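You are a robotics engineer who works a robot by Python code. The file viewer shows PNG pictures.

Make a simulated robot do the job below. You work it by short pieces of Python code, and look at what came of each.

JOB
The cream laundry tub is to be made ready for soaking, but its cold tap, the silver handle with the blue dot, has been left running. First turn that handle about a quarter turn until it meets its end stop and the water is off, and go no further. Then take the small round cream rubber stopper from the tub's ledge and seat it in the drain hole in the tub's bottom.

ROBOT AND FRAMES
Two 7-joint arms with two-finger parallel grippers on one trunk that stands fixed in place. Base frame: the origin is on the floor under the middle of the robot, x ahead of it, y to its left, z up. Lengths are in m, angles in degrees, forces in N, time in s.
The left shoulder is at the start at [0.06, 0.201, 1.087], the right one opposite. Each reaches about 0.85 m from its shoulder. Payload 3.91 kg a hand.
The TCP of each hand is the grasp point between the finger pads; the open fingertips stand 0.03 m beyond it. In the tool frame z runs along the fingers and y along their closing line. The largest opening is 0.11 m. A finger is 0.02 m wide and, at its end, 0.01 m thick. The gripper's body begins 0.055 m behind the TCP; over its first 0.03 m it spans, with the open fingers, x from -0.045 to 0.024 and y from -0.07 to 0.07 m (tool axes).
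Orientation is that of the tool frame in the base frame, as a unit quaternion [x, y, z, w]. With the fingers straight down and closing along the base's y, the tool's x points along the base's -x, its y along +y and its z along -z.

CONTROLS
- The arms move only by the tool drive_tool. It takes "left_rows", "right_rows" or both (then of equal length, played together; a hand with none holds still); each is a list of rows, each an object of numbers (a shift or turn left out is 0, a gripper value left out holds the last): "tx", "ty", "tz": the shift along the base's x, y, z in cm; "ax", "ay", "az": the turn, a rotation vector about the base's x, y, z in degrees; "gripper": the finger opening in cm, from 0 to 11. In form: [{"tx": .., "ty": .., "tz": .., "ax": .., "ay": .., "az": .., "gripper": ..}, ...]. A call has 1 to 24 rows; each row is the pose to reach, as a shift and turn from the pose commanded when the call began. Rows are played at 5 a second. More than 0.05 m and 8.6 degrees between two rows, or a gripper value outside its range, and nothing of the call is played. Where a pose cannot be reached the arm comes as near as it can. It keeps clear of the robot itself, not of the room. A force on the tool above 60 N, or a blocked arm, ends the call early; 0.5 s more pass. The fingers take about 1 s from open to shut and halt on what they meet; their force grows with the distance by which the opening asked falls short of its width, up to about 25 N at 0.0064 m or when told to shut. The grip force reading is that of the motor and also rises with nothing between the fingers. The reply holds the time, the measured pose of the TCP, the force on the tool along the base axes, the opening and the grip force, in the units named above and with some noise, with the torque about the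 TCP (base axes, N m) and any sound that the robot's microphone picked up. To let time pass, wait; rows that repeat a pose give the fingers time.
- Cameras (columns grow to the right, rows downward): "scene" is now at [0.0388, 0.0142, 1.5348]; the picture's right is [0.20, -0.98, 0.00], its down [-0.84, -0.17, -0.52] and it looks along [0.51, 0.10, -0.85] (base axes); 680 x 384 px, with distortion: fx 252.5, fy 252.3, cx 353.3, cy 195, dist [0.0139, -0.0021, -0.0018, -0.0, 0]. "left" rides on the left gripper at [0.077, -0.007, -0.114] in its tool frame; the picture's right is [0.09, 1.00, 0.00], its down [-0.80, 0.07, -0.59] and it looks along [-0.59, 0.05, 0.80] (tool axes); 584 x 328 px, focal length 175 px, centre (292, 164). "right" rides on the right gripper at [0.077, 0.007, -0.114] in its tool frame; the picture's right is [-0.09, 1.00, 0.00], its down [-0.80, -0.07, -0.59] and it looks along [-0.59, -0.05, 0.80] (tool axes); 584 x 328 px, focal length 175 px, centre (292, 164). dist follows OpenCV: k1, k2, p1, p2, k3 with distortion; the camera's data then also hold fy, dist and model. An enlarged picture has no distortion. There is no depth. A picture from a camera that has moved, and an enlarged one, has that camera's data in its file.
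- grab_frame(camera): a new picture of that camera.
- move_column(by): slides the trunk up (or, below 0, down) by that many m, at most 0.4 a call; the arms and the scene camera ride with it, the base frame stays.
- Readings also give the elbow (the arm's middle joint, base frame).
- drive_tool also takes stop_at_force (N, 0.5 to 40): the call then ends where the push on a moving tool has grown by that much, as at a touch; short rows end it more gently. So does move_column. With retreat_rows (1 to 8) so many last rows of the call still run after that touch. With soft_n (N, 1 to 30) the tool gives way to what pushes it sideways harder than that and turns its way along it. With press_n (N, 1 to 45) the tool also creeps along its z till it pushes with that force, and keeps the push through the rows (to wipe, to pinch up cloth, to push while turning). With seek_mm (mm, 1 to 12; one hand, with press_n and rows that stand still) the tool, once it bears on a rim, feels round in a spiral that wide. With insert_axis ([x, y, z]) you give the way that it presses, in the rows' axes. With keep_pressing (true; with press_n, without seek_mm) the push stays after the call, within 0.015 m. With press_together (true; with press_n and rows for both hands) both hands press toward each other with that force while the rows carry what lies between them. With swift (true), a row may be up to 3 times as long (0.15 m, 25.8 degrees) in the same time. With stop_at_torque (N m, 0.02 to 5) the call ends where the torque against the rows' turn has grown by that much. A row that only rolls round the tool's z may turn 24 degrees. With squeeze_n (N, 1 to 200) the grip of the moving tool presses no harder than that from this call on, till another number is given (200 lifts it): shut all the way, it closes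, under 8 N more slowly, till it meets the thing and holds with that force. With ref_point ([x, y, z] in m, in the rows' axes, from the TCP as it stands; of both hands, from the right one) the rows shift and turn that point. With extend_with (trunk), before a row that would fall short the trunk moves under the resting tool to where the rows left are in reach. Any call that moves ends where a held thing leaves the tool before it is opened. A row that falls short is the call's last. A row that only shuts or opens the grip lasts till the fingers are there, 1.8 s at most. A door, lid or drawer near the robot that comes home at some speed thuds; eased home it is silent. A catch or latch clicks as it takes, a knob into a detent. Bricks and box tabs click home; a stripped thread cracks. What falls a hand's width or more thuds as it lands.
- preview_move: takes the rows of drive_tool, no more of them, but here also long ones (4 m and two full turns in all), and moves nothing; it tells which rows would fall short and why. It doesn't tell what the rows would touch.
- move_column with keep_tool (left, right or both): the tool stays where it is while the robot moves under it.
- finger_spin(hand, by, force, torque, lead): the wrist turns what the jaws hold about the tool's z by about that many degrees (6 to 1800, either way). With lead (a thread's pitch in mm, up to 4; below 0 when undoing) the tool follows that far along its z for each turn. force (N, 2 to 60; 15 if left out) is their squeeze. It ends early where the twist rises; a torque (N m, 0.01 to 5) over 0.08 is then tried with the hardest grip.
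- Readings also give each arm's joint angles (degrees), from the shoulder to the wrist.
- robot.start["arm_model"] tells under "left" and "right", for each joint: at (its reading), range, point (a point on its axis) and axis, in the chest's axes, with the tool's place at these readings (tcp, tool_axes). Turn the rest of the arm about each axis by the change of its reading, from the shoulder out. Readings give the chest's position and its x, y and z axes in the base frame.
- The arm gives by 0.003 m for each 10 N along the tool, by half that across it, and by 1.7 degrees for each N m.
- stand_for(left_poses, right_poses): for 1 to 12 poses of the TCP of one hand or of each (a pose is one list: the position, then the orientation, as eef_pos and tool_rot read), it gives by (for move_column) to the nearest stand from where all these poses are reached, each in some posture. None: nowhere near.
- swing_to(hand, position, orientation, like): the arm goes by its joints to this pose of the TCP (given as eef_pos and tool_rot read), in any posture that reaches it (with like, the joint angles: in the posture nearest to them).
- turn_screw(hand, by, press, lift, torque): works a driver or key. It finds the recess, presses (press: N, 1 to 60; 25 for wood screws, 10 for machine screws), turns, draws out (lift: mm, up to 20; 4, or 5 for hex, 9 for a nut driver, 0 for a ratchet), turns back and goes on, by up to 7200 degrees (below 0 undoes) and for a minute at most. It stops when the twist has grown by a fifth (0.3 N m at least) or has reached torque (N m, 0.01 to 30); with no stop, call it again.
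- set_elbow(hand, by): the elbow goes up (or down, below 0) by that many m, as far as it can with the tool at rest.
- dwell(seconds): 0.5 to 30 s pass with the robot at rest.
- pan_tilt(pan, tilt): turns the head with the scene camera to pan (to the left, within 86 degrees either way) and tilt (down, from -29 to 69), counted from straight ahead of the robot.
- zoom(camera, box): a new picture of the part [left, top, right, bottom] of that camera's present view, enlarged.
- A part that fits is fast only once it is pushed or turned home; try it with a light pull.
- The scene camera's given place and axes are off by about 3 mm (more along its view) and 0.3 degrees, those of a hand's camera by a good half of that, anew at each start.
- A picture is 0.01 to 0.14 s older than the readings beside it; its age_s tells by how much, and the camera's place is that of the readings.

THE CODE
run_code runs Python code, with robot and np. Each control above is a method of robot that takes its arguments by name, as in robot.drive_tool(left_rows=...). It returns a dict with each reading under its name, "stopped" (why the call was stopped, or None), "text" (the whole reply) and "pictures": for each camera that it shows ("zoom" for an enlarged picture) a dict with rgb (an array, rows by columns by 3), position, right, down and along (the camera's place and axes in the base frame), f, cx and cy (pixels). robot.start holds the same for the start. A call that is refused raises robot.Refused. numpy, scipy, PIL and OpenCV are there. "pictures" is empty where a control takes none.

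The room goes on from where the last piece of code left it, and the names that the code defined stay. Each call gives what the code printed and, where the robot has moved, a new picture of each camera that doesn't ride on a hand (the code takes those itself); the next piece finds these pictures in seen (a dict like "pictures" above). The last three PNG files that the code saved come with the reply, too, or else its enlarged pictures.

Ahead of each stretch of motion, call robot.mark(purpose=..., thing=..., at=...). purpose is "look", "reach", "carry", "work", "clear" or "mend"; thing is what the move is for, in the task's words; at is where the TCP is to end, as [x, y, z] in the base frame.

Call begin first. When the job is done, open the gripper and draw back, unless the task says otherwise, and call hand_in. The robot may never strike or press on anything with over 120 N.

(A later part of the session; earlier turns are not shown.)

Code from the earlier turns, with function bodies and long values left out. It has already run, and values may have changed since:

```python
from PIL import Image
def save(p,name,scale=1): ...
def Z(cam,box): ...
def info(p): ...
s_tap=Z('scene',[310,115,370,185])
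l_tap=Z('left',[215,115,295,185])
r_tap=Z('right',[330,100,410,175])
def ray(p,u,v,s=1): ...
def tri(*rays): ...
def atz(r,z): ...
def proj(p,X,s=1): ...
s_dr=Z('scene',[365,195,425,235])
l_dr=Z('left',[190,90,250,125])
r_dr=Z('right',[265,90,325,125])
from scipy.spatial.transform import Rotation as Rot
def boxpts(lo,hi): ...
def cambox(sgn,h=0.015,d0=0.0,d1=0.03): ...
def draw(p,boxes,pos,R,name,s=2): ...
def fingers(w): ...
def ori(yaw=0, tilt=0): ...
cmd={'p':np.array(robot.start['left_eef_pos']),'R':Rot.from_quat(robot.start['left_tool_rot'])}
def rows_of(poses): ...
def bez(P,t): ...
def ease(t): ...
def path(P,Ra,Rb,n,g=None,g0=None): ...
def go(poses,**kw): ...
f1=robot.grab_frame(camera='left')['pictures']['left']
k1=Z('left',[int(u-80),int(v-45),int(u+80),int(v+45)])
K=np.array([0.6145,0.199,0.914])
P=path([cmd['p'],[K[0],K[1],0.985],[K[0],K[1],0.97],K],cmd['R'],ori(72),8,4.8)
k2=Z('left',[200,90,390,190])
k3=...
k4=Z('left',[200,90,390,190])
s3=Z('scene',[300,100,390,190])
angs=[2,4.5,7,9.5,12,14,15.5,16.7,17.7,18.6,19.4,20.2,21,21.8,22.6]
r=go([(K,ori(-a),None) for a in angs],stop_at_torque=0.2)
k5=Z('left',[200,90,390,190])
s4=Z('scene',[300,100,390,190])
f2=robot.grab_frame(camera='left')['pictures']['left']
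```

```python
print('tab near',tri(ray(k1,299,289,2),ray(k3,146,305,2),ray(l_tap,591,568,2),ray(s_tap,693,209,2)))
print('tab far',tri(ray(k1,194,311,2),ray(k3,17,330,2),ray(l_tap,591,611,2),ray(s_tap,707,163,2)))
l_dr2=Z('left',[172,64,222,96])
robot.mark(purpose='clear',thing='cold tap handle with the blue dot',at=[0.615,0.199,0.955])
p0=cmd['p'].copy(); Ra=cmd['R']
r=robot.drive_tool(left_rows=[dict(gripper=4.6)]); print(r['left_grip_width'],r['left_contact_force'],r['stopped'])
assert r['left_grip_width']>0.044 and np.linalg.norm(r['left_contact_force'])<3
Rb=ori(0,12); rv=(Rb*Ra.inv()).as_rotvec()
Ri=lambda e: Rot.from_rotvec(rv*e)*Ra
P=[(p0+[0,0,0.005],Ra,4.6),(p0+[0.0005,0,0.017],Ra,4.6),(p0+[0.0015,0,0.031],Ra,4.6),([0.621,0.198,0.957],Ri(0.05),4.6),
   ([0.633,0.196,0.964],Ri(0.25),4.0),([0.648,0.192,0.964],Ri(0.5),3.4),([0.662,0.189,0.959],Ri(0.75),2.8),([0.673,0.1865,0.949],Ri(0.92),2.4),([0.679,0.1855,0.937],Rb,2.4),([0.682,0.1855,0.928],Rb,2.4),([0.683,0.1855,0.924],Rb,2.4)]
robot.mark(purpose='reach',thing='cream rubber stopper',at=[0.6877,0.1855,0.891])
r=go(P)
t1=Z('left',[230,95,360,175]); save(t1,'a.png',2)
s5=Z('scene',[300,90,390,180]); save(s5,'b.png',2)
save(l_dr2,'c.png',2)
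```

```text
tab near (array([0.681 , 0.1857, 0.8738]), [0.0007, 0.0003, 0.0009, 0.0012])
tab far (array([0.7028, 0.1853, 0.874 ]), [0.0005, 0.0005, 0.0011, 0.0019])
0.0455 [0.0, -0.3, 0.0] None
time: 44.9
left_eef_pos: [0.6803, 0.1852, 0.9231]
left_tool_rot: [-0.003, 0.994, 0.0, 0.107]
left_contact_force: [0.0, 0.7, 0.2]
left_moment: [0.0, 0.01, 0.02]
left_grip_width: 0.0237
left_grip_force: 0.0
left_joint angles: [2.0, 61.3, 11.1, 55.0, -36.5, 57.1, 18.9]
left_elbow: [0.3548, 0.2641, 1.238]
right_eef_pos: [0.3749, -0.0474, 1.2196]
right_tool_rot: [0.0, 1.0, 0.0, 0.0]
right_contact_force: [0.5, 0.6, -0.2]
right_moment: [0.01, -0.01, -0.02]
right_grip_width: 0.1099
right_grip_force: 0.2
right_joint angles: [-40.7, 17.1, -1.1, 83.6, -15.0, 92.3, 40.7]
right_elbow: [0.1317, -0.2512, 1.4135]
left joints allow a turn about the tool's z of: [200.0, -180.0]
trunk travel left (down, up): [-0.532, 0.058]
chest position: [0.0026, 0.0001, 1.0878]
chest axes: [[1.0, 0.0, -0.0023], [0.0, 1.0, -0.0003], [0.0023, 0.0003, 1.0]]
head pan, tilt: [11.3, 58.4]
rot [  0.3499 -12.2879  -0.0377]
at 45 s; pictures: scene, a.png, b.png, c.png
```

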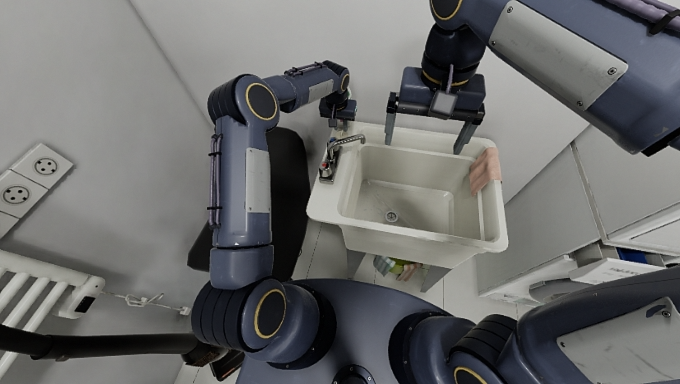

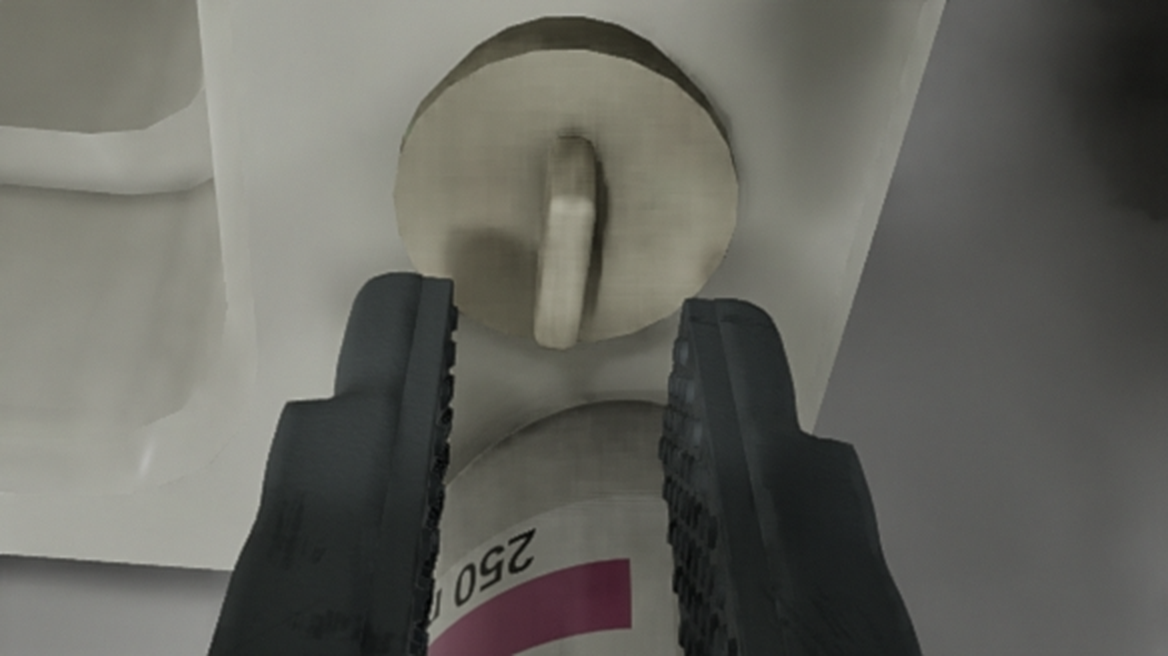

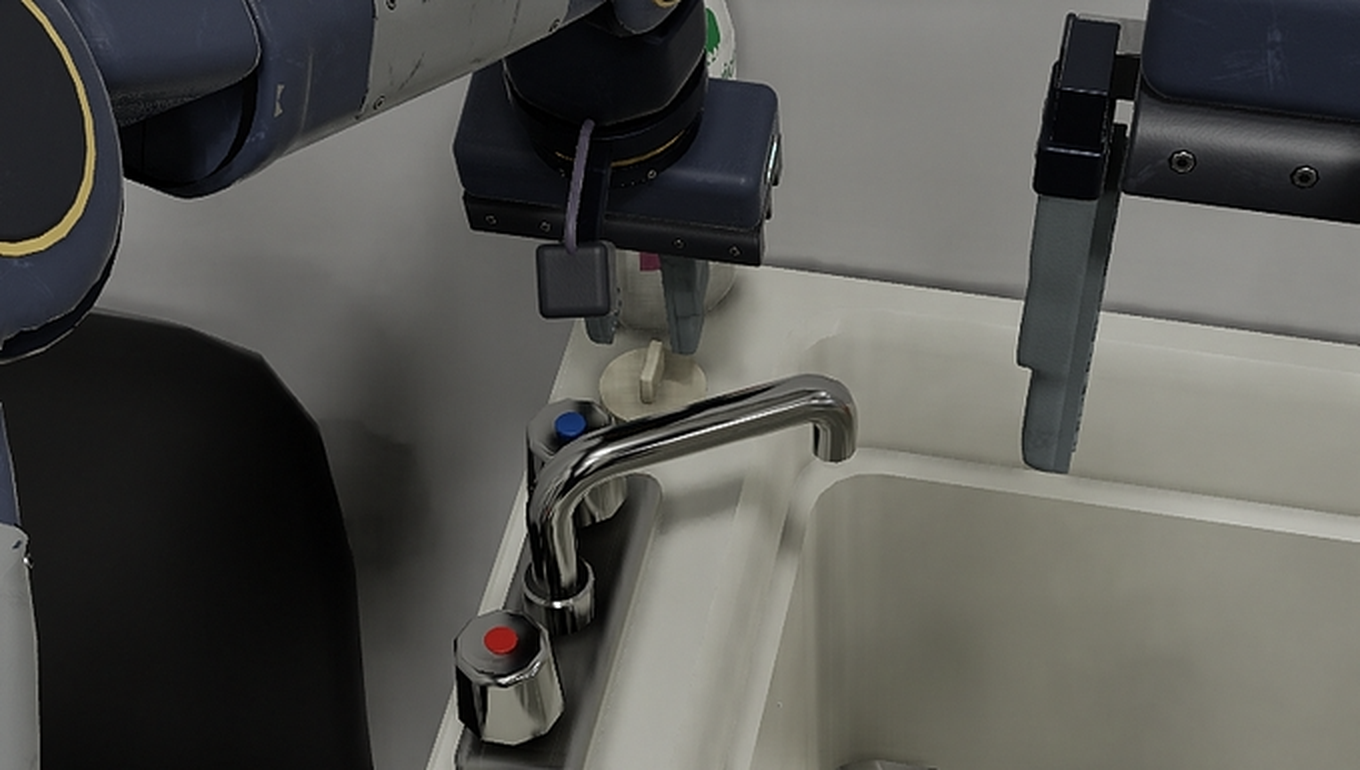

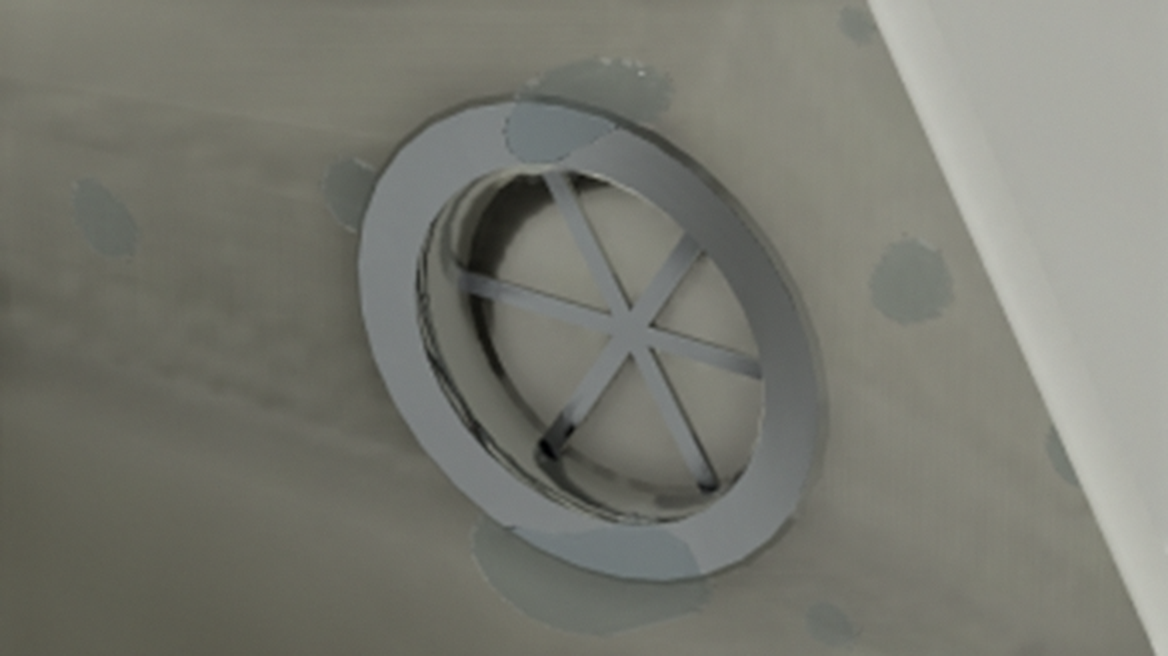

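```python
from scipy.optimize import least_squares
def fitcircle(obs,x0):
    def res(x):
        o=[]
        for p,pts in obs:
            for uv in pts:
                q=atz(ray(p,*uv,2),x[2]); o.append(np.hypot(q[0]-x[0],q[1]-x[1])-x[3])
        return np.array(o)*1000
    s=least_squares(res,x0); return s.x,np.abs(s.fun).max()
o_t1=(t1,[(394,195),(400,150),(445,87),(505,56),(575,49),(640,64),(700,107),(738,185),(730,240),(690,295),(610,337),(470,320),(410,260)])
o_k1=(k1,[(151,250),(165,195),(200,166),(245,158),(300,173),(350,218),(378,285),(365,345),(330,374),(285,383),(230,370),(180,325)])
o_k3=(k3,[(5,175),(45,148),(90,142),(150,160),(205,200),(235,250),(245,305),(225,355),(185,384),(140,389),(80,375)])
print(fitcircle([o_t1,o_k1,o_k3],[0.692,0.185,0.857,0.023]))
print('tab near',tri(ray(k1,299,289,2),ray(k3,146,305,2),ray(t1,570,205,2)))
print('tab far',tri(ray(k1,194,311,2),ray(k3,17,330,2),ray(t1,556,343,2)))
print('drain',tri(ray(s_dr,614,412,2),ray(l_dr,527,325,2),ray(r_dr,569,324,2),ray(l_dr2,590,342,2)))
print(atz(ray(t1,575,17,2),0.845),atz(ray(t1,620,401,2),0.845))
```

```text
(array([0.6931, 0.1859, 0.8576, 0.023 ]), np.float64(1.1780891433744514))
tab near (array([0.6816, 0.1858, 0.8735]), [0.0003, 0.0006, 0.0003])
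tab far (array([0.7045, 0.1859, 0.8718]), [0.0002, 0.0001, 0.0002])
drain (array([ 0.5747, -0.0553,  0.5149]), [0.0007, 0.0024, 0.0032, 0.0014])
[0.6733 0.1852 0.845 ] [0.738  0.1989 0.845 ]
at 45 s; pictures: none, as the robot has not moved
```

```python
G=np.array([0.6895,0.186,0.8915])
P=path([cmd['p'],G],Rb,Rb,5,1.8,2.4)
r=go(P)
t2=Z('left',[230,95,360,175]); save(t2,'a.png',2)
if r['stopped'] is None and np.linalg.norm(r['left_contact_force'])<3 and np.linalg.norm(np.array(r['left_eef_pos'])-[0.688,0.1858,0.891])<0.0025:
    r=go([(G,Rb,0)])
    rg=r
    t3=Z('left',[230,95,360,175]); save(t3,'b.png',2)
    s6=Z('scene',[300,90,390,180]); save(s6,'c.png',2)
```

```text
time: 49.2
left_eef_pos: [0.6884, 0.1854, 0.8901]
left_tool_rot: [-0.002, 0.994, 0.0, 0.105]
left_contact_force: [-0.4, 0.0, -0.2]
left_moment: [0.01, 0.0, -0.01]
left_grip_width: 0.0178
left_grip_force: 0.1
left_joint angles: [2.8, 65.3, 10.5, 52.7, -36.6, 55.0, 18.3]
left_elbow: [0.3679, 0.2634, 1.2191]
right_eef_pos: [0.3748, -0.0474, 1.2196]
right_tool_rot: [0.0, 1.0, 0.0, 0.0]
right_contact_force: [0.2, -0.2, 0.0]
right_moment: [-0.02, 0.0, -0.01]
right_grip_width: 0.1099
right_grip_force: 0.0
right_joint angles: [-40.7, 17.1, -1.1, 83.6, -15.0, 92.3, 40.7]
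right_elbow: [0.1317, -0.2512, 1.4135]
left joints allow a turn about the tool's z of: [200.0, -180.0]
trunk travel left (down, up): [-0.532, 0.058]
chest position: [0.0026, 0.0001, 1.0878]
chest axes: [[1.0, 0.0, -0.0023], [0.0, 1.0, -0.0003], [0.0023, 0.0003, 1.0]]
head pan, tilt: [11.3, 58.4]
rot [  0.2332 -12.06    -0.0246]
time: 50.4
left_eef_pos: [0.6886, 0.1853, 0.8903]
left_tool_rot: [-0.002, 0.994, -0.001, 0.105]
left_contact_force: [-0.3, -0.1, 0.1]
left_mean force: [-0.13, 0.01, -0.07]
left_moment: [0.01, 0.03, -0.02]
left_grip_width: 0.0051
left_grip_force: 25.4
left_joint angles: [2.8, 65.4, 10.5, 52.5, -36.6, 55.1, 18.3]
left_elbow: [0.3679, 0.2634, 1.2191]
right_eef_pos: [0.3749, -0.0474, 1.2196]
right_tool_rot: [0.0, 1.0, 0.0, 0.0]
right_contact_force: [0.3, -0.6, -0.1]
right_mean force: [-0.04, 0.32, -0.14]
right_moment: [0.0, 0.01, 0.01]
right_grip_width: 0.1099
right_grip_force: 0.1
right_joint angles: [-40.7, 17.1, -1.1, 83.6, -15.0, 92.3, 40.7]
right_elbow: [0.1317, -0.2512, 1.4135]
left joints allow a turn about the tool's z of: [200.0, -180.0]
trunk travel left (down, up): [-0.532, 0.058]
chest position: [0.0026, -0.0, 1.0878]
chest axes: [[1.0, 0.0, -0.0023], [0.0, 1.0, -0.0002], [0.0023, 0.0002, 1.0]]
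head pan, tilt: [11.3, 58.4]
rot [  0.2455 -12.0597  -0.1412]
at 51 s; pictures: scene, a.png, b.png, c.png
```

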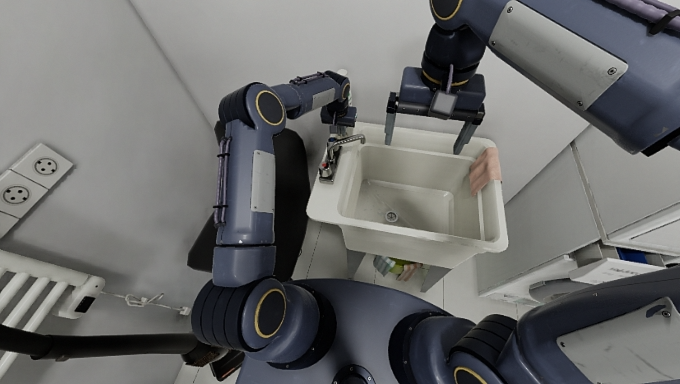

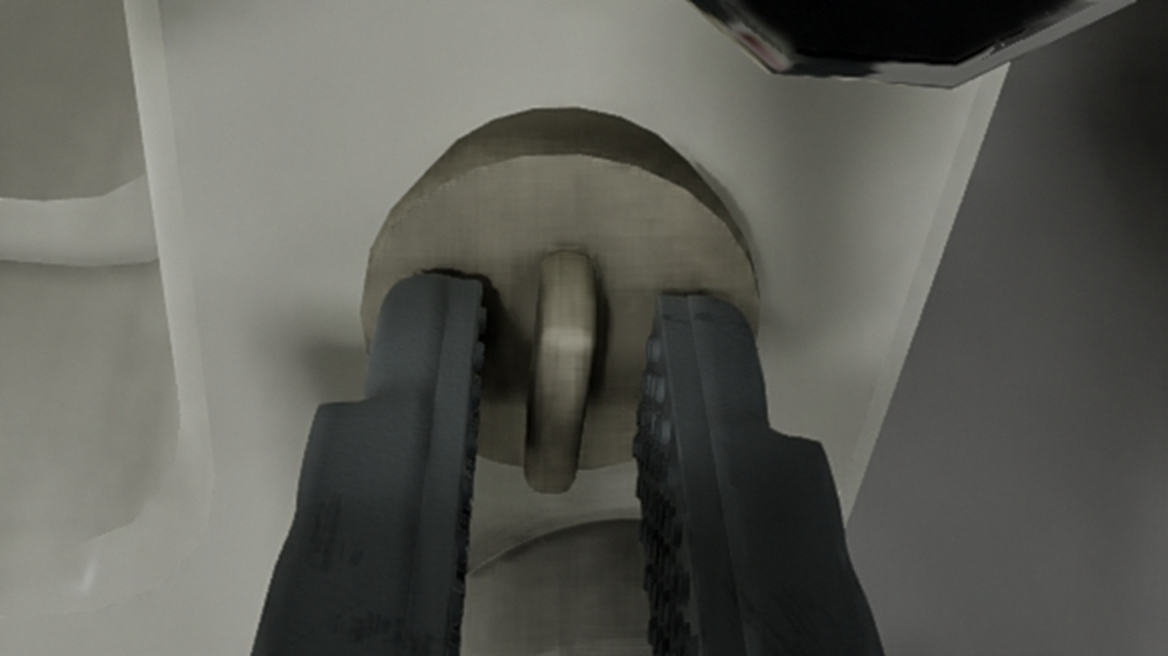

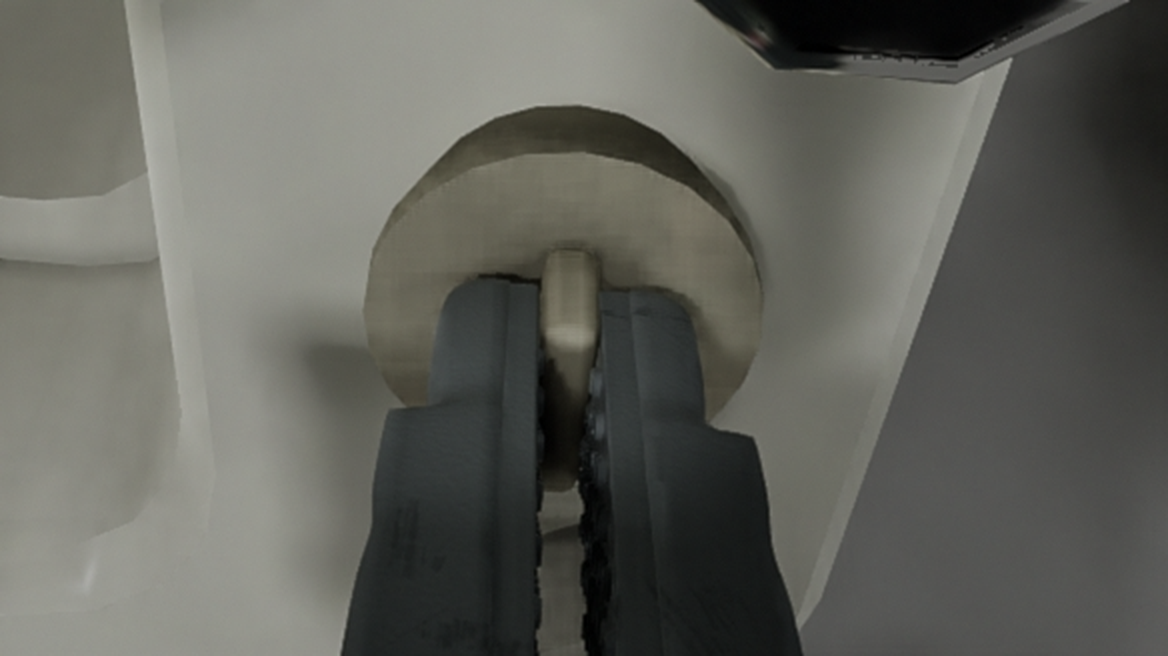

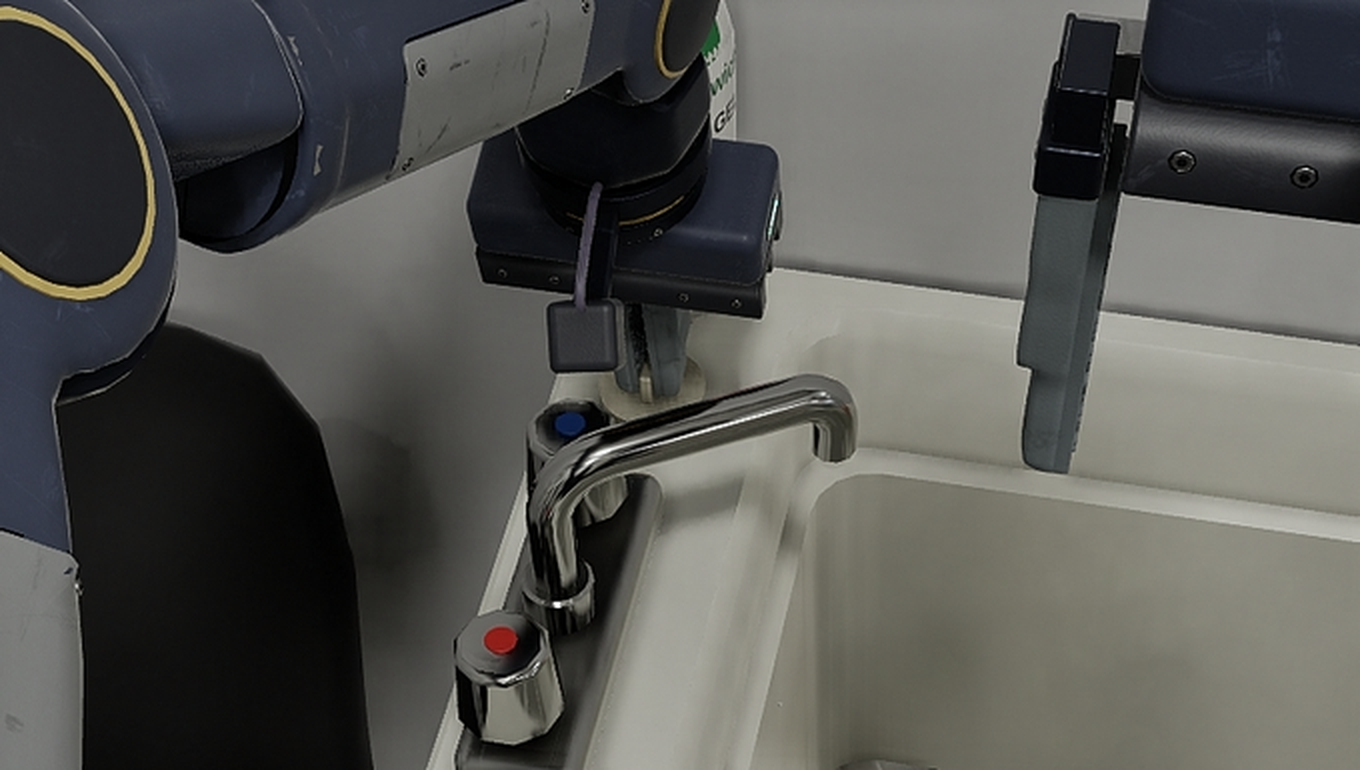

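```python
from scipy.interpolate import CubicSpline
def spline(W,R,n,g=None):
    W=np.array(W,float); t=np.r_[0,np.cumsum(np.linalg.norm(np.diff(W,axis=0),axis=1))]
    cs=CubicSpline(t,W,bc_type='natural')
    return [(cs(ease(i/n)*t[-1]),R,g) for i in range(1,n+1)]
off=np.array([0.6931,0.1858,0.8576])-np.array(rg['left_eef_pos']); print('disc offset',off)
W=[cmd['p'],(0.687,0.185,0.915),(0.684,0.16,0.942),(0.683,0.10,0.952),(0.674,0.04,0.942),(0.648,-0.012,0.907),(0.608,-0.044,0.83),(0.580,-0.054,0.755),(0.571,-0.055,0.705)]
P=spline(W,Rb,18)
pv=robot.preview_move(left_rows=rows_of(P))['text']; print(pv)
if 'every row is in reach' in pv:
    robot.mark(purpose='carry',thing='cream rubber stopper to the drain hole',at=[0.571,-0.055,0.555])
    r=go(P)
    f3=robot.grab_frame(camera='left')['pictures']['left']; save(f3,'a.png',2)
    d1=Z('left',[220,55,370,165]); save(d1,'b.png',2)
    s7=Z('scene',[270,70,520,280]); save(s7,'c.png',2)
```

```text
disc offset [ 0.0045  0.0005 -0.0327]
every row is in reach
time: 57.5
left_eef_pos: [0.5695, -0.0568, 0.7034]
left_tool_rot: [-0.002, 0.994, 0.0, 0.105]
left_contact_force: [-0.4, -0.6, 0.0]
left_moment: [0.0, 0.01, 0.0]
left_grip_width: 0.005
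left_grip_force: 25.0
left_joint angles: [-21.0, 88.6, 0.3, 60.5, -44.3, 34.3, 57.0]
left_elbow: [0.378, 0.092, 1.1366]
right_eef_pos: [0.374, -0.0493, 1.2212]
right_tool_rot: [0.0, 1.0, 0.0, 0.0]
right_contact_force: [0.8, -0.4, -1.7]
right_moment: [0.02, 0.01, -0.01]
right_grip_width: 0.1099
right_grip_force: 0.0
right_joint angles: [-40.7, 17.1, -1.1, 83.6, -15.0, 92.3, 40.7]
right_elbow: [0.1317, -0.2512, 1.4135]
left joints allow a turn about the tool's z of: [240.0, -50.0]
trunk travel left (down, up): [-0.532, 0.058]
chest position: [0.0022, -0.0009, 1.0884]
chest axes: [[1.0, 0.0, -0.0021], [0.0, 1.0, 0.0005], [0.0021, -0.0005, 1.0]]
head pan, tilt: [11.3, 58.4]
rot [  0.2332 -12.06    -0.0246]
at 58 s; pictures: scene, a.png, b.png, c.png
```

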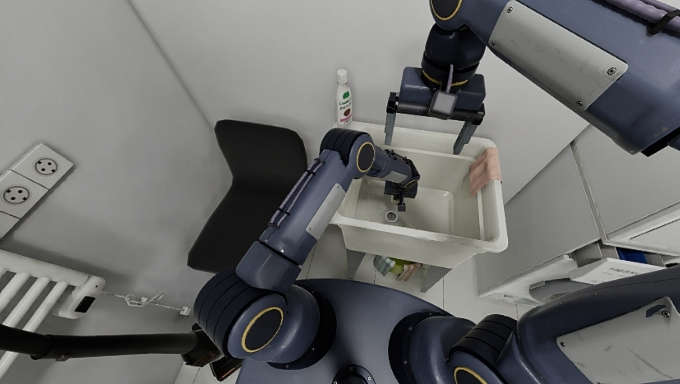

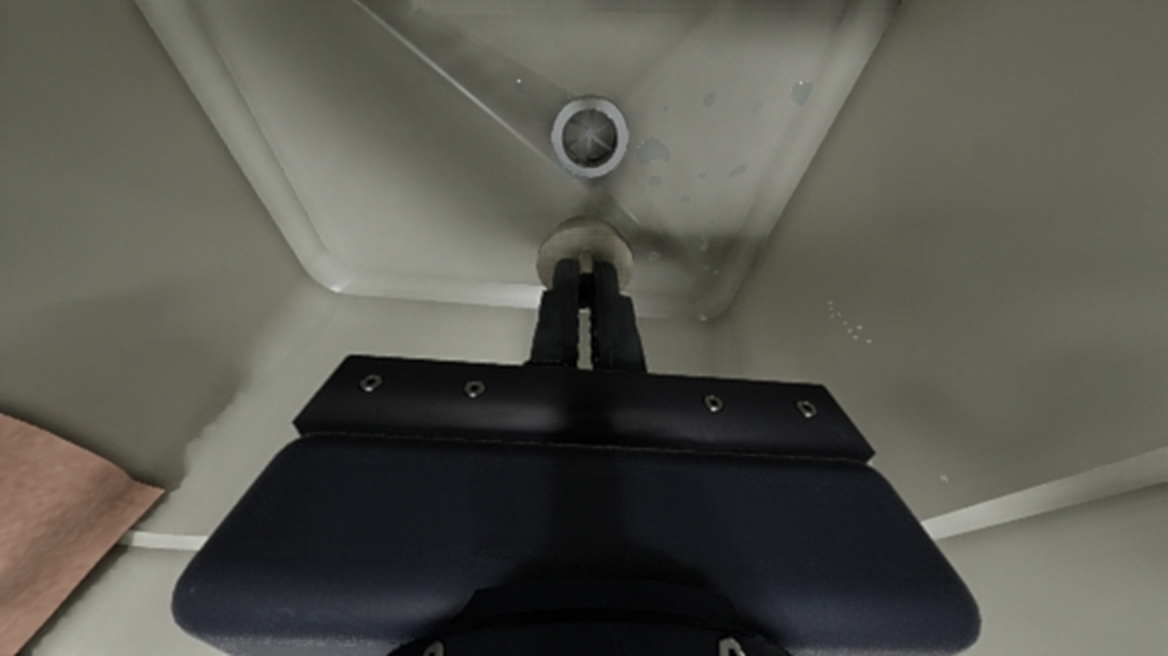

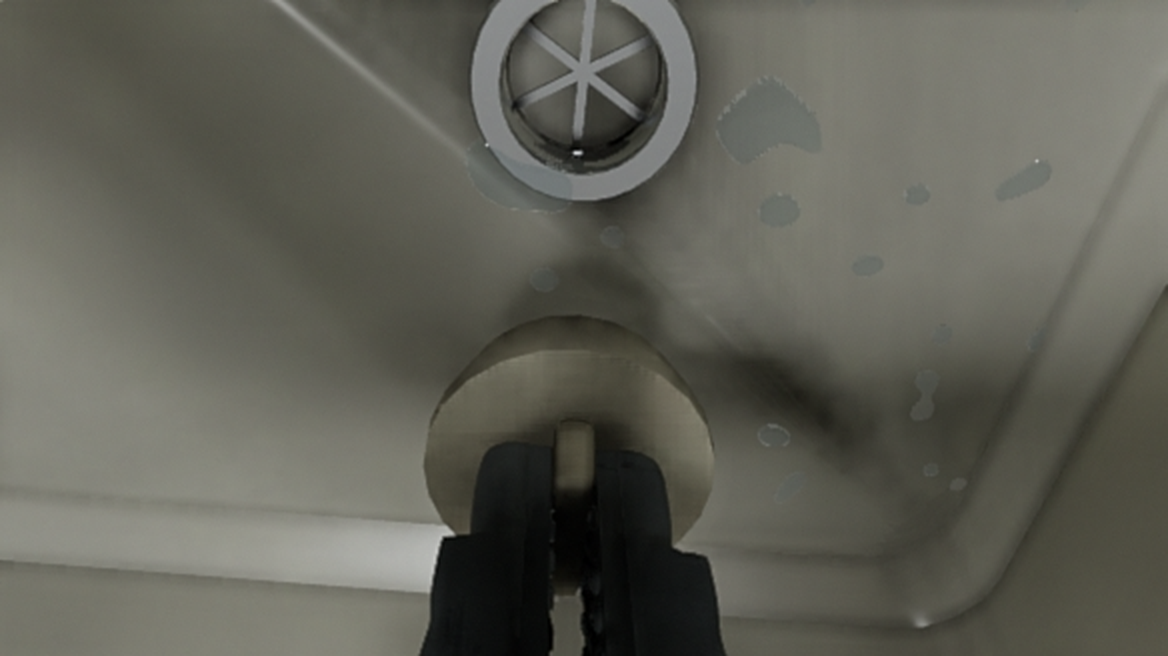

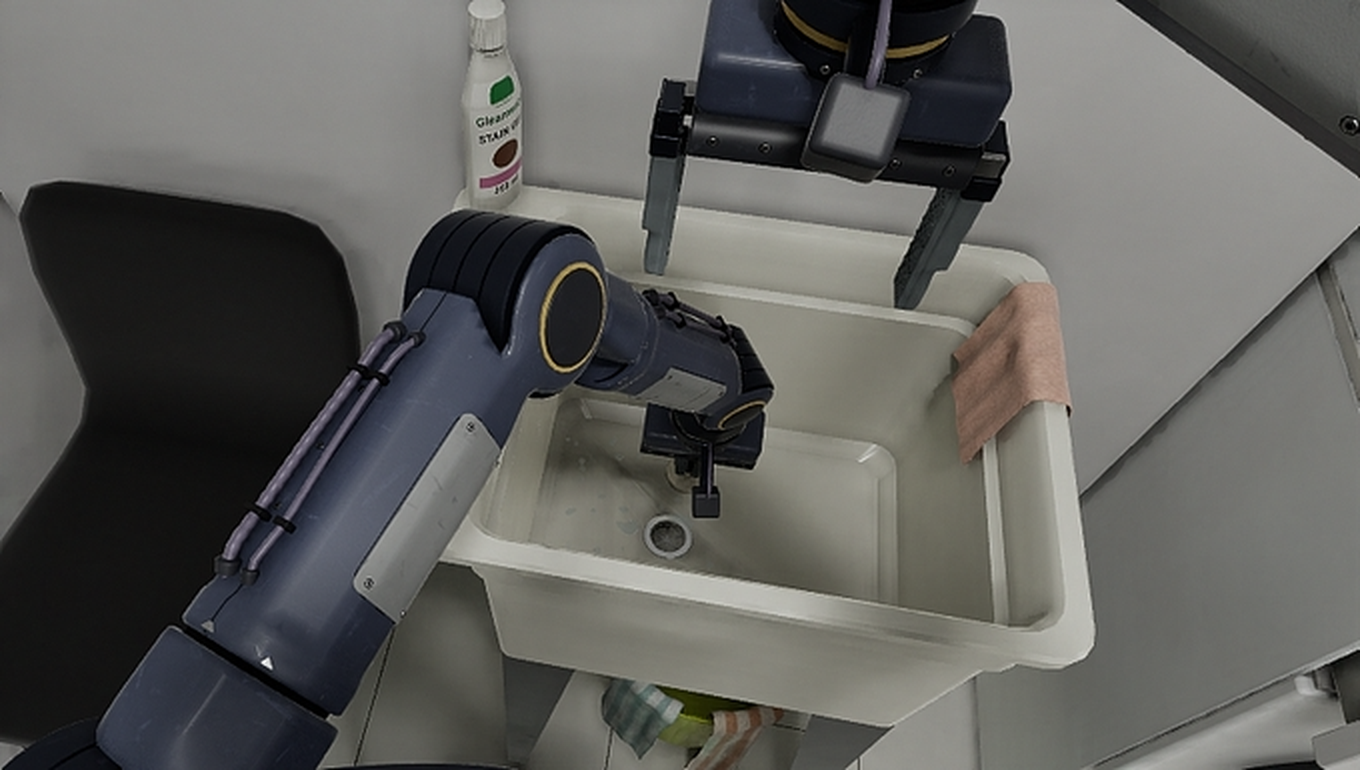

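```python
d2=Z('left',[250,42,342,94]); save(d2,'a.png',2)
r=robot.move_column(by=-0.105); print(r['text'])
cmd['p']=cmd['p']+[0,0,-0.105]
d3=Z('left',[220,68,370,158]); save(d3,'b.png',2)
t4=Z('left',[230,95,360,175]); save(t4,'c.png',2)
```

```text
time: 63.1
left_eef_pos: [0.5701, -0.0566, 0.5997]
left_tool_rot: [-0.002, 0.994, 0.0, 0.105]
left_contact_force: [-0.3, -0.4, -0.6]
left_moment: [0.0, 0.0, 0.03]
left_grip_width: 0.005
left_grip_force: 24.9
left_joint angles: [-20.5, 88.5, 1.3, 60.5, -45.6, 34.9, 57.5]
left_elbow: [0.3772, 0.0919, 1.0319]
right_eef_pos: [0.3732, -0.0475, 1.1158]
right_tool_rot: [0.0, 1.0, 0.0, 0.0]
right_contact_force: [0.6, 0.3, 0.0]
right_moment: [0.0, 0.0, 0.0]
right_grip_width: 0.1099
right_grip_force: 0.1
right_joint angles: [-40.5, 17.0, -0.9, 83.6, -15.1, 92.4, 40.7]
right_elbow: [0.1343, -0.2541, 1.3091]
trunk travel left (down, up): [-0.427, 0.163]
chest position: [0.0025, -0.0002, 0.9837]
chest axes: [[1.0, 0.0, -0.0021], [0.0, 1.0, 0.0005], [0.0021, -0.0005, 1.0]]
head pan, tilt: [11.3, 58.4]
at 64 s; pictures: scene, a.png, b.png, c.png
```

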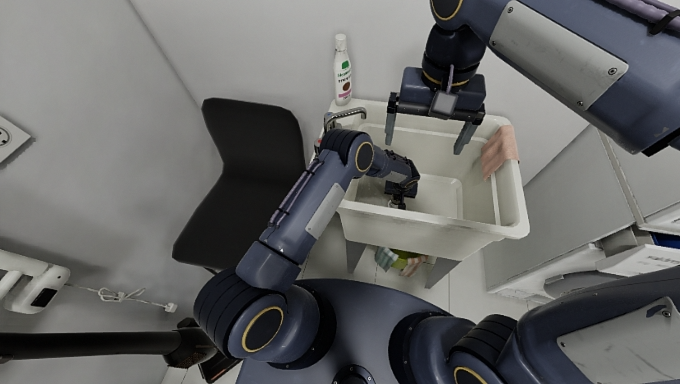

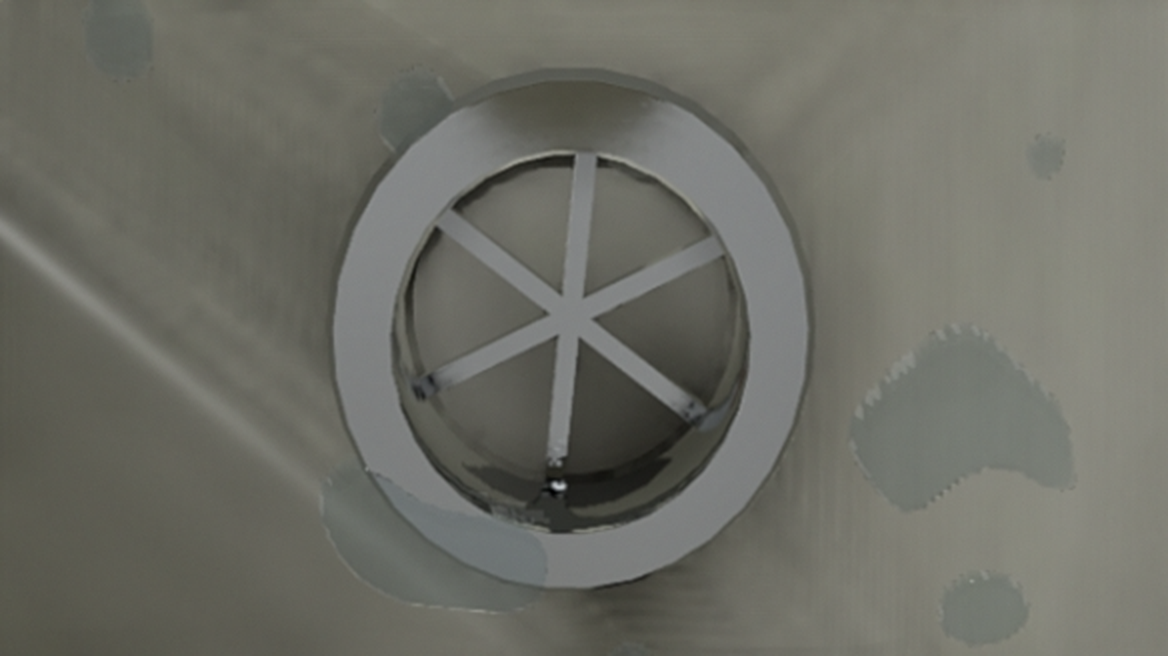

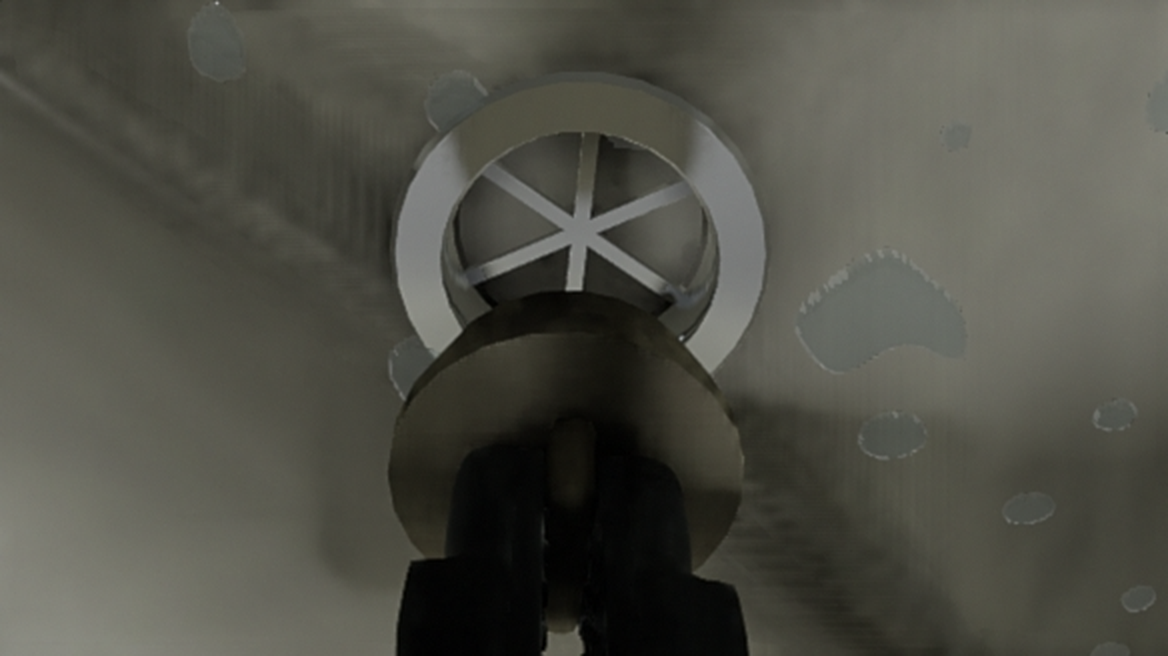

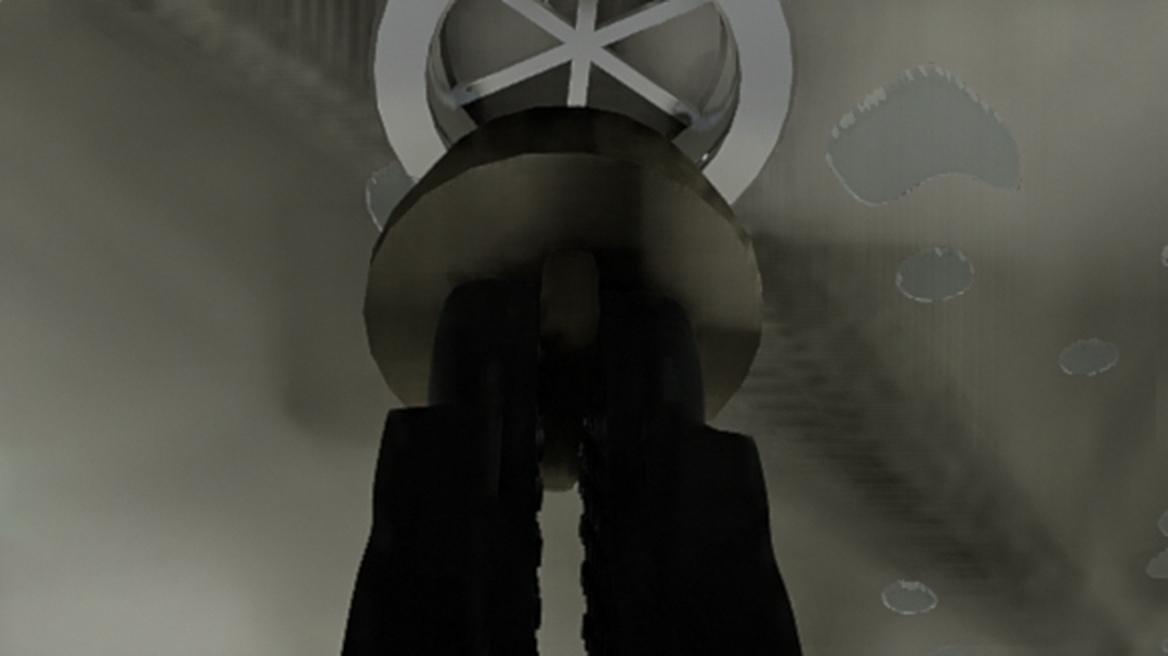

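```python
i2=(d2,[(392,335),(402,272),(438,208),(500,164),(570,150),(640,166),(700,212),(738,275),(750,345),(735,420),(690,485),(630,522),(570,533),(500,518),(440,470),(405,405)])
i3=(d3,[(442,252),(452,208),(482,168),(530,140),(585,131),(640,144),(690,180),(714,225),(720,262),(710,305),(690,337),(460,322),(446,288)])
il=(l_dr2,[(417,280),(425,235),(455,192),(510,166),(580,171),(650,203),(715,262),(755,335),(766,400),(750,465),(710,508),(650,526),(580,515),(510,475),(450,405),(424,340)])
print(fitcircle([i2,i3],[0.574,-0.055,0.515,0.021]))
print(fitcircle([i2,i3,il],[0.574,-0.055,0.515,0.021]))
print('star',tri(ray(d2,571,317,2),ray(d3,581,232,2),ray(l_dr2,630,331,2)))
print('star',tri(ray(d2,571,317,2),ray(d3,581,232,2)))
o_t3=(t3,[(364,310),(372,255),(410,205),(470,169),(525,153),(580,152),(640,165),(700,200),(750,262),(763,315),(752,375),(720,415),(385,395)])
print(fitcircle([o_t1,o_k1,o_k3,o_t3],[0.692,0.185,0.857,0.023]))
for z in (0.856,0.8576,0.859):
    Q=np.array([atz(ray(t3,*uv,2),z) for uv in o_t3[1]])
    s=least_squares(lambda x:np.hypot(Q[:,0]-x[0],Q[:,1]-x[1])-x[2],[0.69,0.185,0.023]); print(z,s.x)
print(atz(ray(t3,570,105,2),0.845),atz(ray(t3,570,105,2),0.843))
```

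```text
(array([ 0.5788, -0.0534,  0.506 ,  0.0225]), np.float64(0.600670360819764))
(array([ 0.5757, -0.0542,  0.515 ,  0.022 ]), np.float64(1.7837255989549792))
star (array([ 0.5757, -0.0542,  0.5027]), [0.0006, 0.0014, 0.0016])
star (array([ 0.579 , -0.0534,  0.4937]), [0.0001, 0.0001])
(array([0.6935, 0.1862, 0.8568, 0.0231]), np.float64(1.1500089949383792))
0.856 [0.694  0.1865 0.0232]
0.8576 [0.6927 0.1864 0.0229]
0.859 [0.6916 0.1863 0.0227]
[0.6719 0.1852 0.845 ] [0.673  0.1853 0.843 ]
at 64 s; pictures: none, as the robot has not moved
```

```python
pics=dict(s_tap=(s_tap,'s',0),s_dr=(s_dr,'s',0),l_tap=(l_tap,'l',1),l_dr=(l_dr,'l',1),r_tap=(r_tap,'r',2),r_dr=(r_dr,'r',2),k1=(k1,'l',3),f1=(f1,'l',3),k3=(k3,'l',4),k5=(k5,'l',5),l_dr2=(l_dr2,'l',5),t1=(t1,'l',6),t3=(t3,'l',7),d2=(d2,'l',8),d3=(d3,'l',9),k4=(k4,'l',10))
pts=dict(red=[('s_tap',506,544),('l_tap',591,213),('r_tap',771,214),('f1',759,189)],
 blue=[('s_tap',596,267),('l_tap',601,496),('k1',650,353),('k3',567,431),('k4',567,430),('k5',567,428)],
 tn=[('s_tap',693,209),('l_tap',591,568),('k1',299,289),('k3',146,305),('t1',570,205),('t3',568,338)],
 star=[('s_dr',608,437),('l_dr',545,314),('r_dr',568,310),('l_dr2',630,331),('d2',571,317),('d3',581,232)])
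circ=dict(hole=[('d2',i2[1]),('d3',i3[1]),('l_dr2',il[1])],disc=[('t1',o_t1[1]),('k1',o_k1[1]),('k3',o_k3[1]),('t3',o_t3[1])])
cent=[('s_dr',614,412),('l_dr',527,325),('r_dr',569,326)]
def adj(name,x):
    p,c,i=pics[name]; m=x[{'s':0,'l':6,'r':12}[c]:][:6]; e=x[18+6*i:24+6*i]
    A=np.array([p['right'],p['down'],p['along']]).T
    A2=Rot.from_rotvec(e[3:]).as_matrix()@A@Rot.from_rotvec(m[3:]).as_matrix()
    return dict(position=p['position']+A@m[:3]+e[:3],right=A2[:,0],down=A2[:,1],along=A2[:,2],f=p['f'],cx=p['cx'],cy=p['cy'])
N=18+66
sig=np.r_[[.003]*3,[.005]*3,[.0015]*3,[.003]*3,[.0015]*3,[.003]*3,([.0006]*3+[.001]*3)*11]
def res(x):
    A={n:adj(n,x) for n in pics}; o=list(x[:N]/sig)
    for j,(n,ob) in enumerate(pts.items()):
        for pn,u,v in ob: o+=list((proj(A[pn],x[N+3*j:N+3*j+3],2)-[u,v])/2.0)
    for j,(n,ob) in enumerate(circ.items()):
        c=x[N+12+4*j:N+16+4*j]
        for pn,L in ob:
            for uv in L:
                q=atz(ray(A[pn],*uv,2),c[2]); o.append((np.hypot(*(q[:2]-c[:2]))-c[3])/0.0003)
    for pn,u,v in cent: o+=list((proj(A[pn],x[N+12:N+15],2)-[u,v])/2.5)
    return np.array(o)
x0=np.r_[np.zeros(N),[.507,.198,.912],[.614,.198,.912],[.682,.186,.873],[.576,-.054,.5],[.576,-.054,.513,.022],[.693,.186,.857,.023]]
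s=least_squares(res,x0,x_scale=0.001); x=s.x; C=np.linalg.inv(s.jac.T@s.jac)
print(2*s.cost,len(s.fun)-len(x)); print(x[:18].reshape(3,6)); print(x[18:N].reshape(-1,6)); print(x[N:N+12].reshape(4,3)); print(x[N+12:].reshape(2,4)); print(np.sqrt(np.diag(C))[N+12:])
hole=x[N+12:N+15]-x[18+54:18+57]; disc=x[N+16:N+19]-x[18+42:18+45]
off=disc-np.array(rg['left_eef_pos']); print('hole',hole,'off',off,'tcp for flush',hole-off)
```

```text
82.85999455640454 124
[[ 0.0021 -0.0009  0.0019 -0.0003 -0.0017  0.0037]
 [-0.0008  0.0004 -0.0005  0.0035  0.0028  0.0015]
 [ 0.0003  0.0003  0.0001 -0.0022  0.0011 -0.0003]]
[[ 0.0001 -0.0001 -0.      0.0001  0.     -0.0001]
 [ 0.0002  0.0004  0.0001  0.0007 -0.0004  0.0003]
 [ 0.0001  0.      0.      0.0001 -0.0002  0.0001]
 [-0.0002 -0.0001  0.0001  0.      0.     -0.0001]
 [ 0.0002  0.0002 -0.0003 -0.0001 -0.0002  0.0002]
 [-0.0002  0.0002 -0.0002  0.0007  0.0005 -0.0003]
 [-0.0007  0.      0.0001  0.      0.0002  0.    ]
 [ 0.0001 -0.0004 -0.0003 -0.0002  0.0002 -0.0001]
 [-0.0001 -0.0006  0.0001 -0.0006  0.0001 -0.0002]
 [ 0.0004 -0.0002  0.0004 -0.0001 -0.0003 -0.0001]
 [ 0.0002  0.0005  0.0002  0.0002 -0.0001  0.0001]]
[[ 0.5067  0.1985  0.9115]
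 [ 0.6145  0.1987  0.912 ]
 [ 0.682   0.1857  0.8718]
 [ 0.5752 -0.0542  0.5009]]
[[ 0.5752 -0.0542  0.5126  0.022 ]
 [ 0.6934  0.1857  0.8562  0.0231]]
[0.0008 0.0006 0.0016 0.0001 0.0008 0.0005 0.0018 0.0002]
hole [ 0.5748 -0.054   0.5123] off [ 0.0047  0.0008 -0.0339] tcp for flush [ 0.5702 -0.0548  0.5461]
at 64 s; pictures: none, as the robot has not moved
```

```python
err=cmd['p']-np.array(r['left_eef_pos']); print(err)
T=np.array([0.5705,-0.0548,0.565])+err*[1,0.7,1]
robot.mark(purpose='carry',thing='cream rubber stopper to the drain hole',at=[0.5705,-0.0548,0.55])
r=go(path([cmd['p'],T],Rb,Rb,5))
t5=Z('left',[230,85,360,165]); 
def ring(p,c,rad,d,col):
    L=[tuple(proj(p,np.array(c)+rad*np.array([np.cos(a),np.sin(a),0]),2)) for a in np.linspace(0,2*np.pi,60)]; d.line(L,fill=col,width=1)
def bright(p,gm=0.6):
    return Image.fromarray((255*(p['rgb']/255.)**gm).astype(np.uint8)).resize((p['rgb'].shape[1]*2,p['rgb'].shape[0]*2),Image.LANCZOS)
bright(t5).save('a.png')
```

```text
[0.0009 0.0016 0.0003]
time: 65.1
left_eef_pos: [0.5702, -0.0557, 0.5636]
left_tool_rot: [-0.004, 0.994, 0.0, 0.105]
left_contact_force: [0.0, 0.6, -0.5]
left_moment: [-0.01, 0.0, -0.01]
left_grip_width: 0.005
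left_grip_force: 25.1
left_joint angles: [-19.5, 93.9, 0.5, 55.8, -45.6, 33.6, 56.9]
left_elbow: [0.3781, 0.0897, 1.0012]
right_eef_pos: [0.3734, -0.0476, 1.1153]
right_tool_rot: [0.0, 1.0, 0.0, 0.0]
right_contact_force: [0.9, 0.1, 0.0]
right_moment: [0.01, 0.03, -0.01]
right_grip_width: 0.1099
right_grip_force: 0.0
right_joint angles: [-40.5, 17.0, -0.9, 83.7, -15.1, 92.3, 40.7]
right_elbow: [0.1343, -0.2541, 1.3091]
left joints allow a turn about the tool's z of: [240.0, -160.0]
trunk travel left (down, up): [-0.427, 0.163]
chest position: [0.0026, -0.0002, 0.9837]
chest axes: [[1.0, 0.0, -0.0021], [0.0, 1.0, 0.0005], [0.0021, -0.0005, 1.0]]
head pan, tilt: [11.3, 58.4]
rot [  0.4663 -12.0598  -0.0493]
at 65 s; pictures: scene, a.png
```

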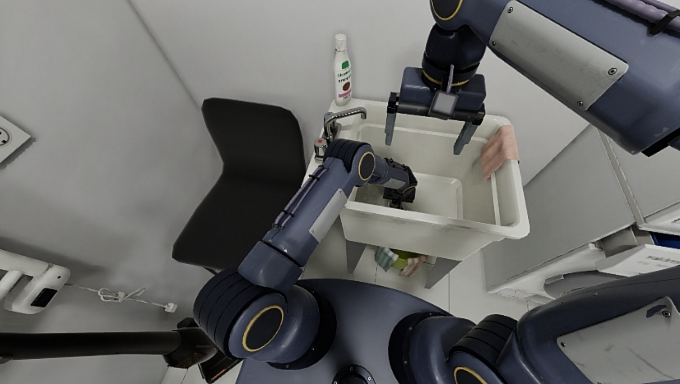

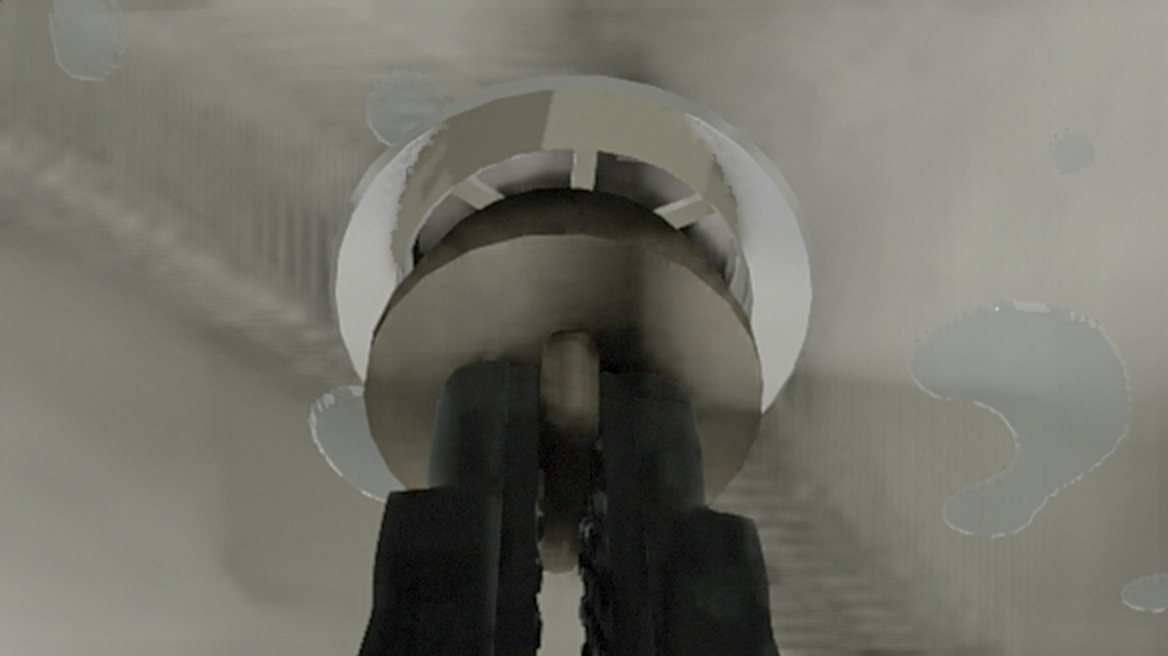

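```python
i5=[(420,229),(450,193),(500,163),(540,152),(600,151),(650,164),(700,196),(735,240),(750,285),(397,275)]
o5=[(336,285),(345,230),(375,177),(450,118),(530,92),(600,91),(680,112),(760,170),(800,230),(812,300),(800,360),(780,393),(345,335)]
dt=[(u,v+82) for u,v in o_t3[1]]
def fz(p,L,z):
    Q=np.array([atz(ray(p,*uv,2),z) for uv in L]); return least_squares(lambda x:np.hypot(Q[:,0]-x[0],Q[:,1]-x[1])-x[2],[Q[:,0].mean()+.01,Q[:,1].mean(),0.023]).x
for z in (0.510,0.5125,0.515): print(z,fz(t5,i5,z),fz(t5,o5,z),fz(d3,i3[1],z),fz(d2,i2[1],z))
print('disc',fz(t5,dt,r['left_eef_pos'][2]-0.0335), t5['position']-t3['position']+np.array(rg['left_eef_pos']))
```

```text
0.51 [ 0.5778 -0.0535  0.0221] [ 0.5782 -0.0535  0.0297] [ 0.5765 -0.0537  0.0222] [ 0.5773 -0.0535  0.0221]
0.5125 [ 0.576  -0.0537  0.0217] [ 0.5765 -0.0536  0.0292] [ 0.5751 -0.0538  0.0219] [ 0.5764 -0.0535  0.0219]
0.515 [ 0.5743 -0.0538  0.0213] [ 0.5747 -0.0538  0.0287] [ 0.5737 -0.0539  0.0216] [ 0.5755 -0.0536  0.0218]
disc [ 0.5775 -0.0547  0.0234] [ 0.5714 -0.0562  0.5653]
at 65 s; pictures: none, as the robot has not moved
```

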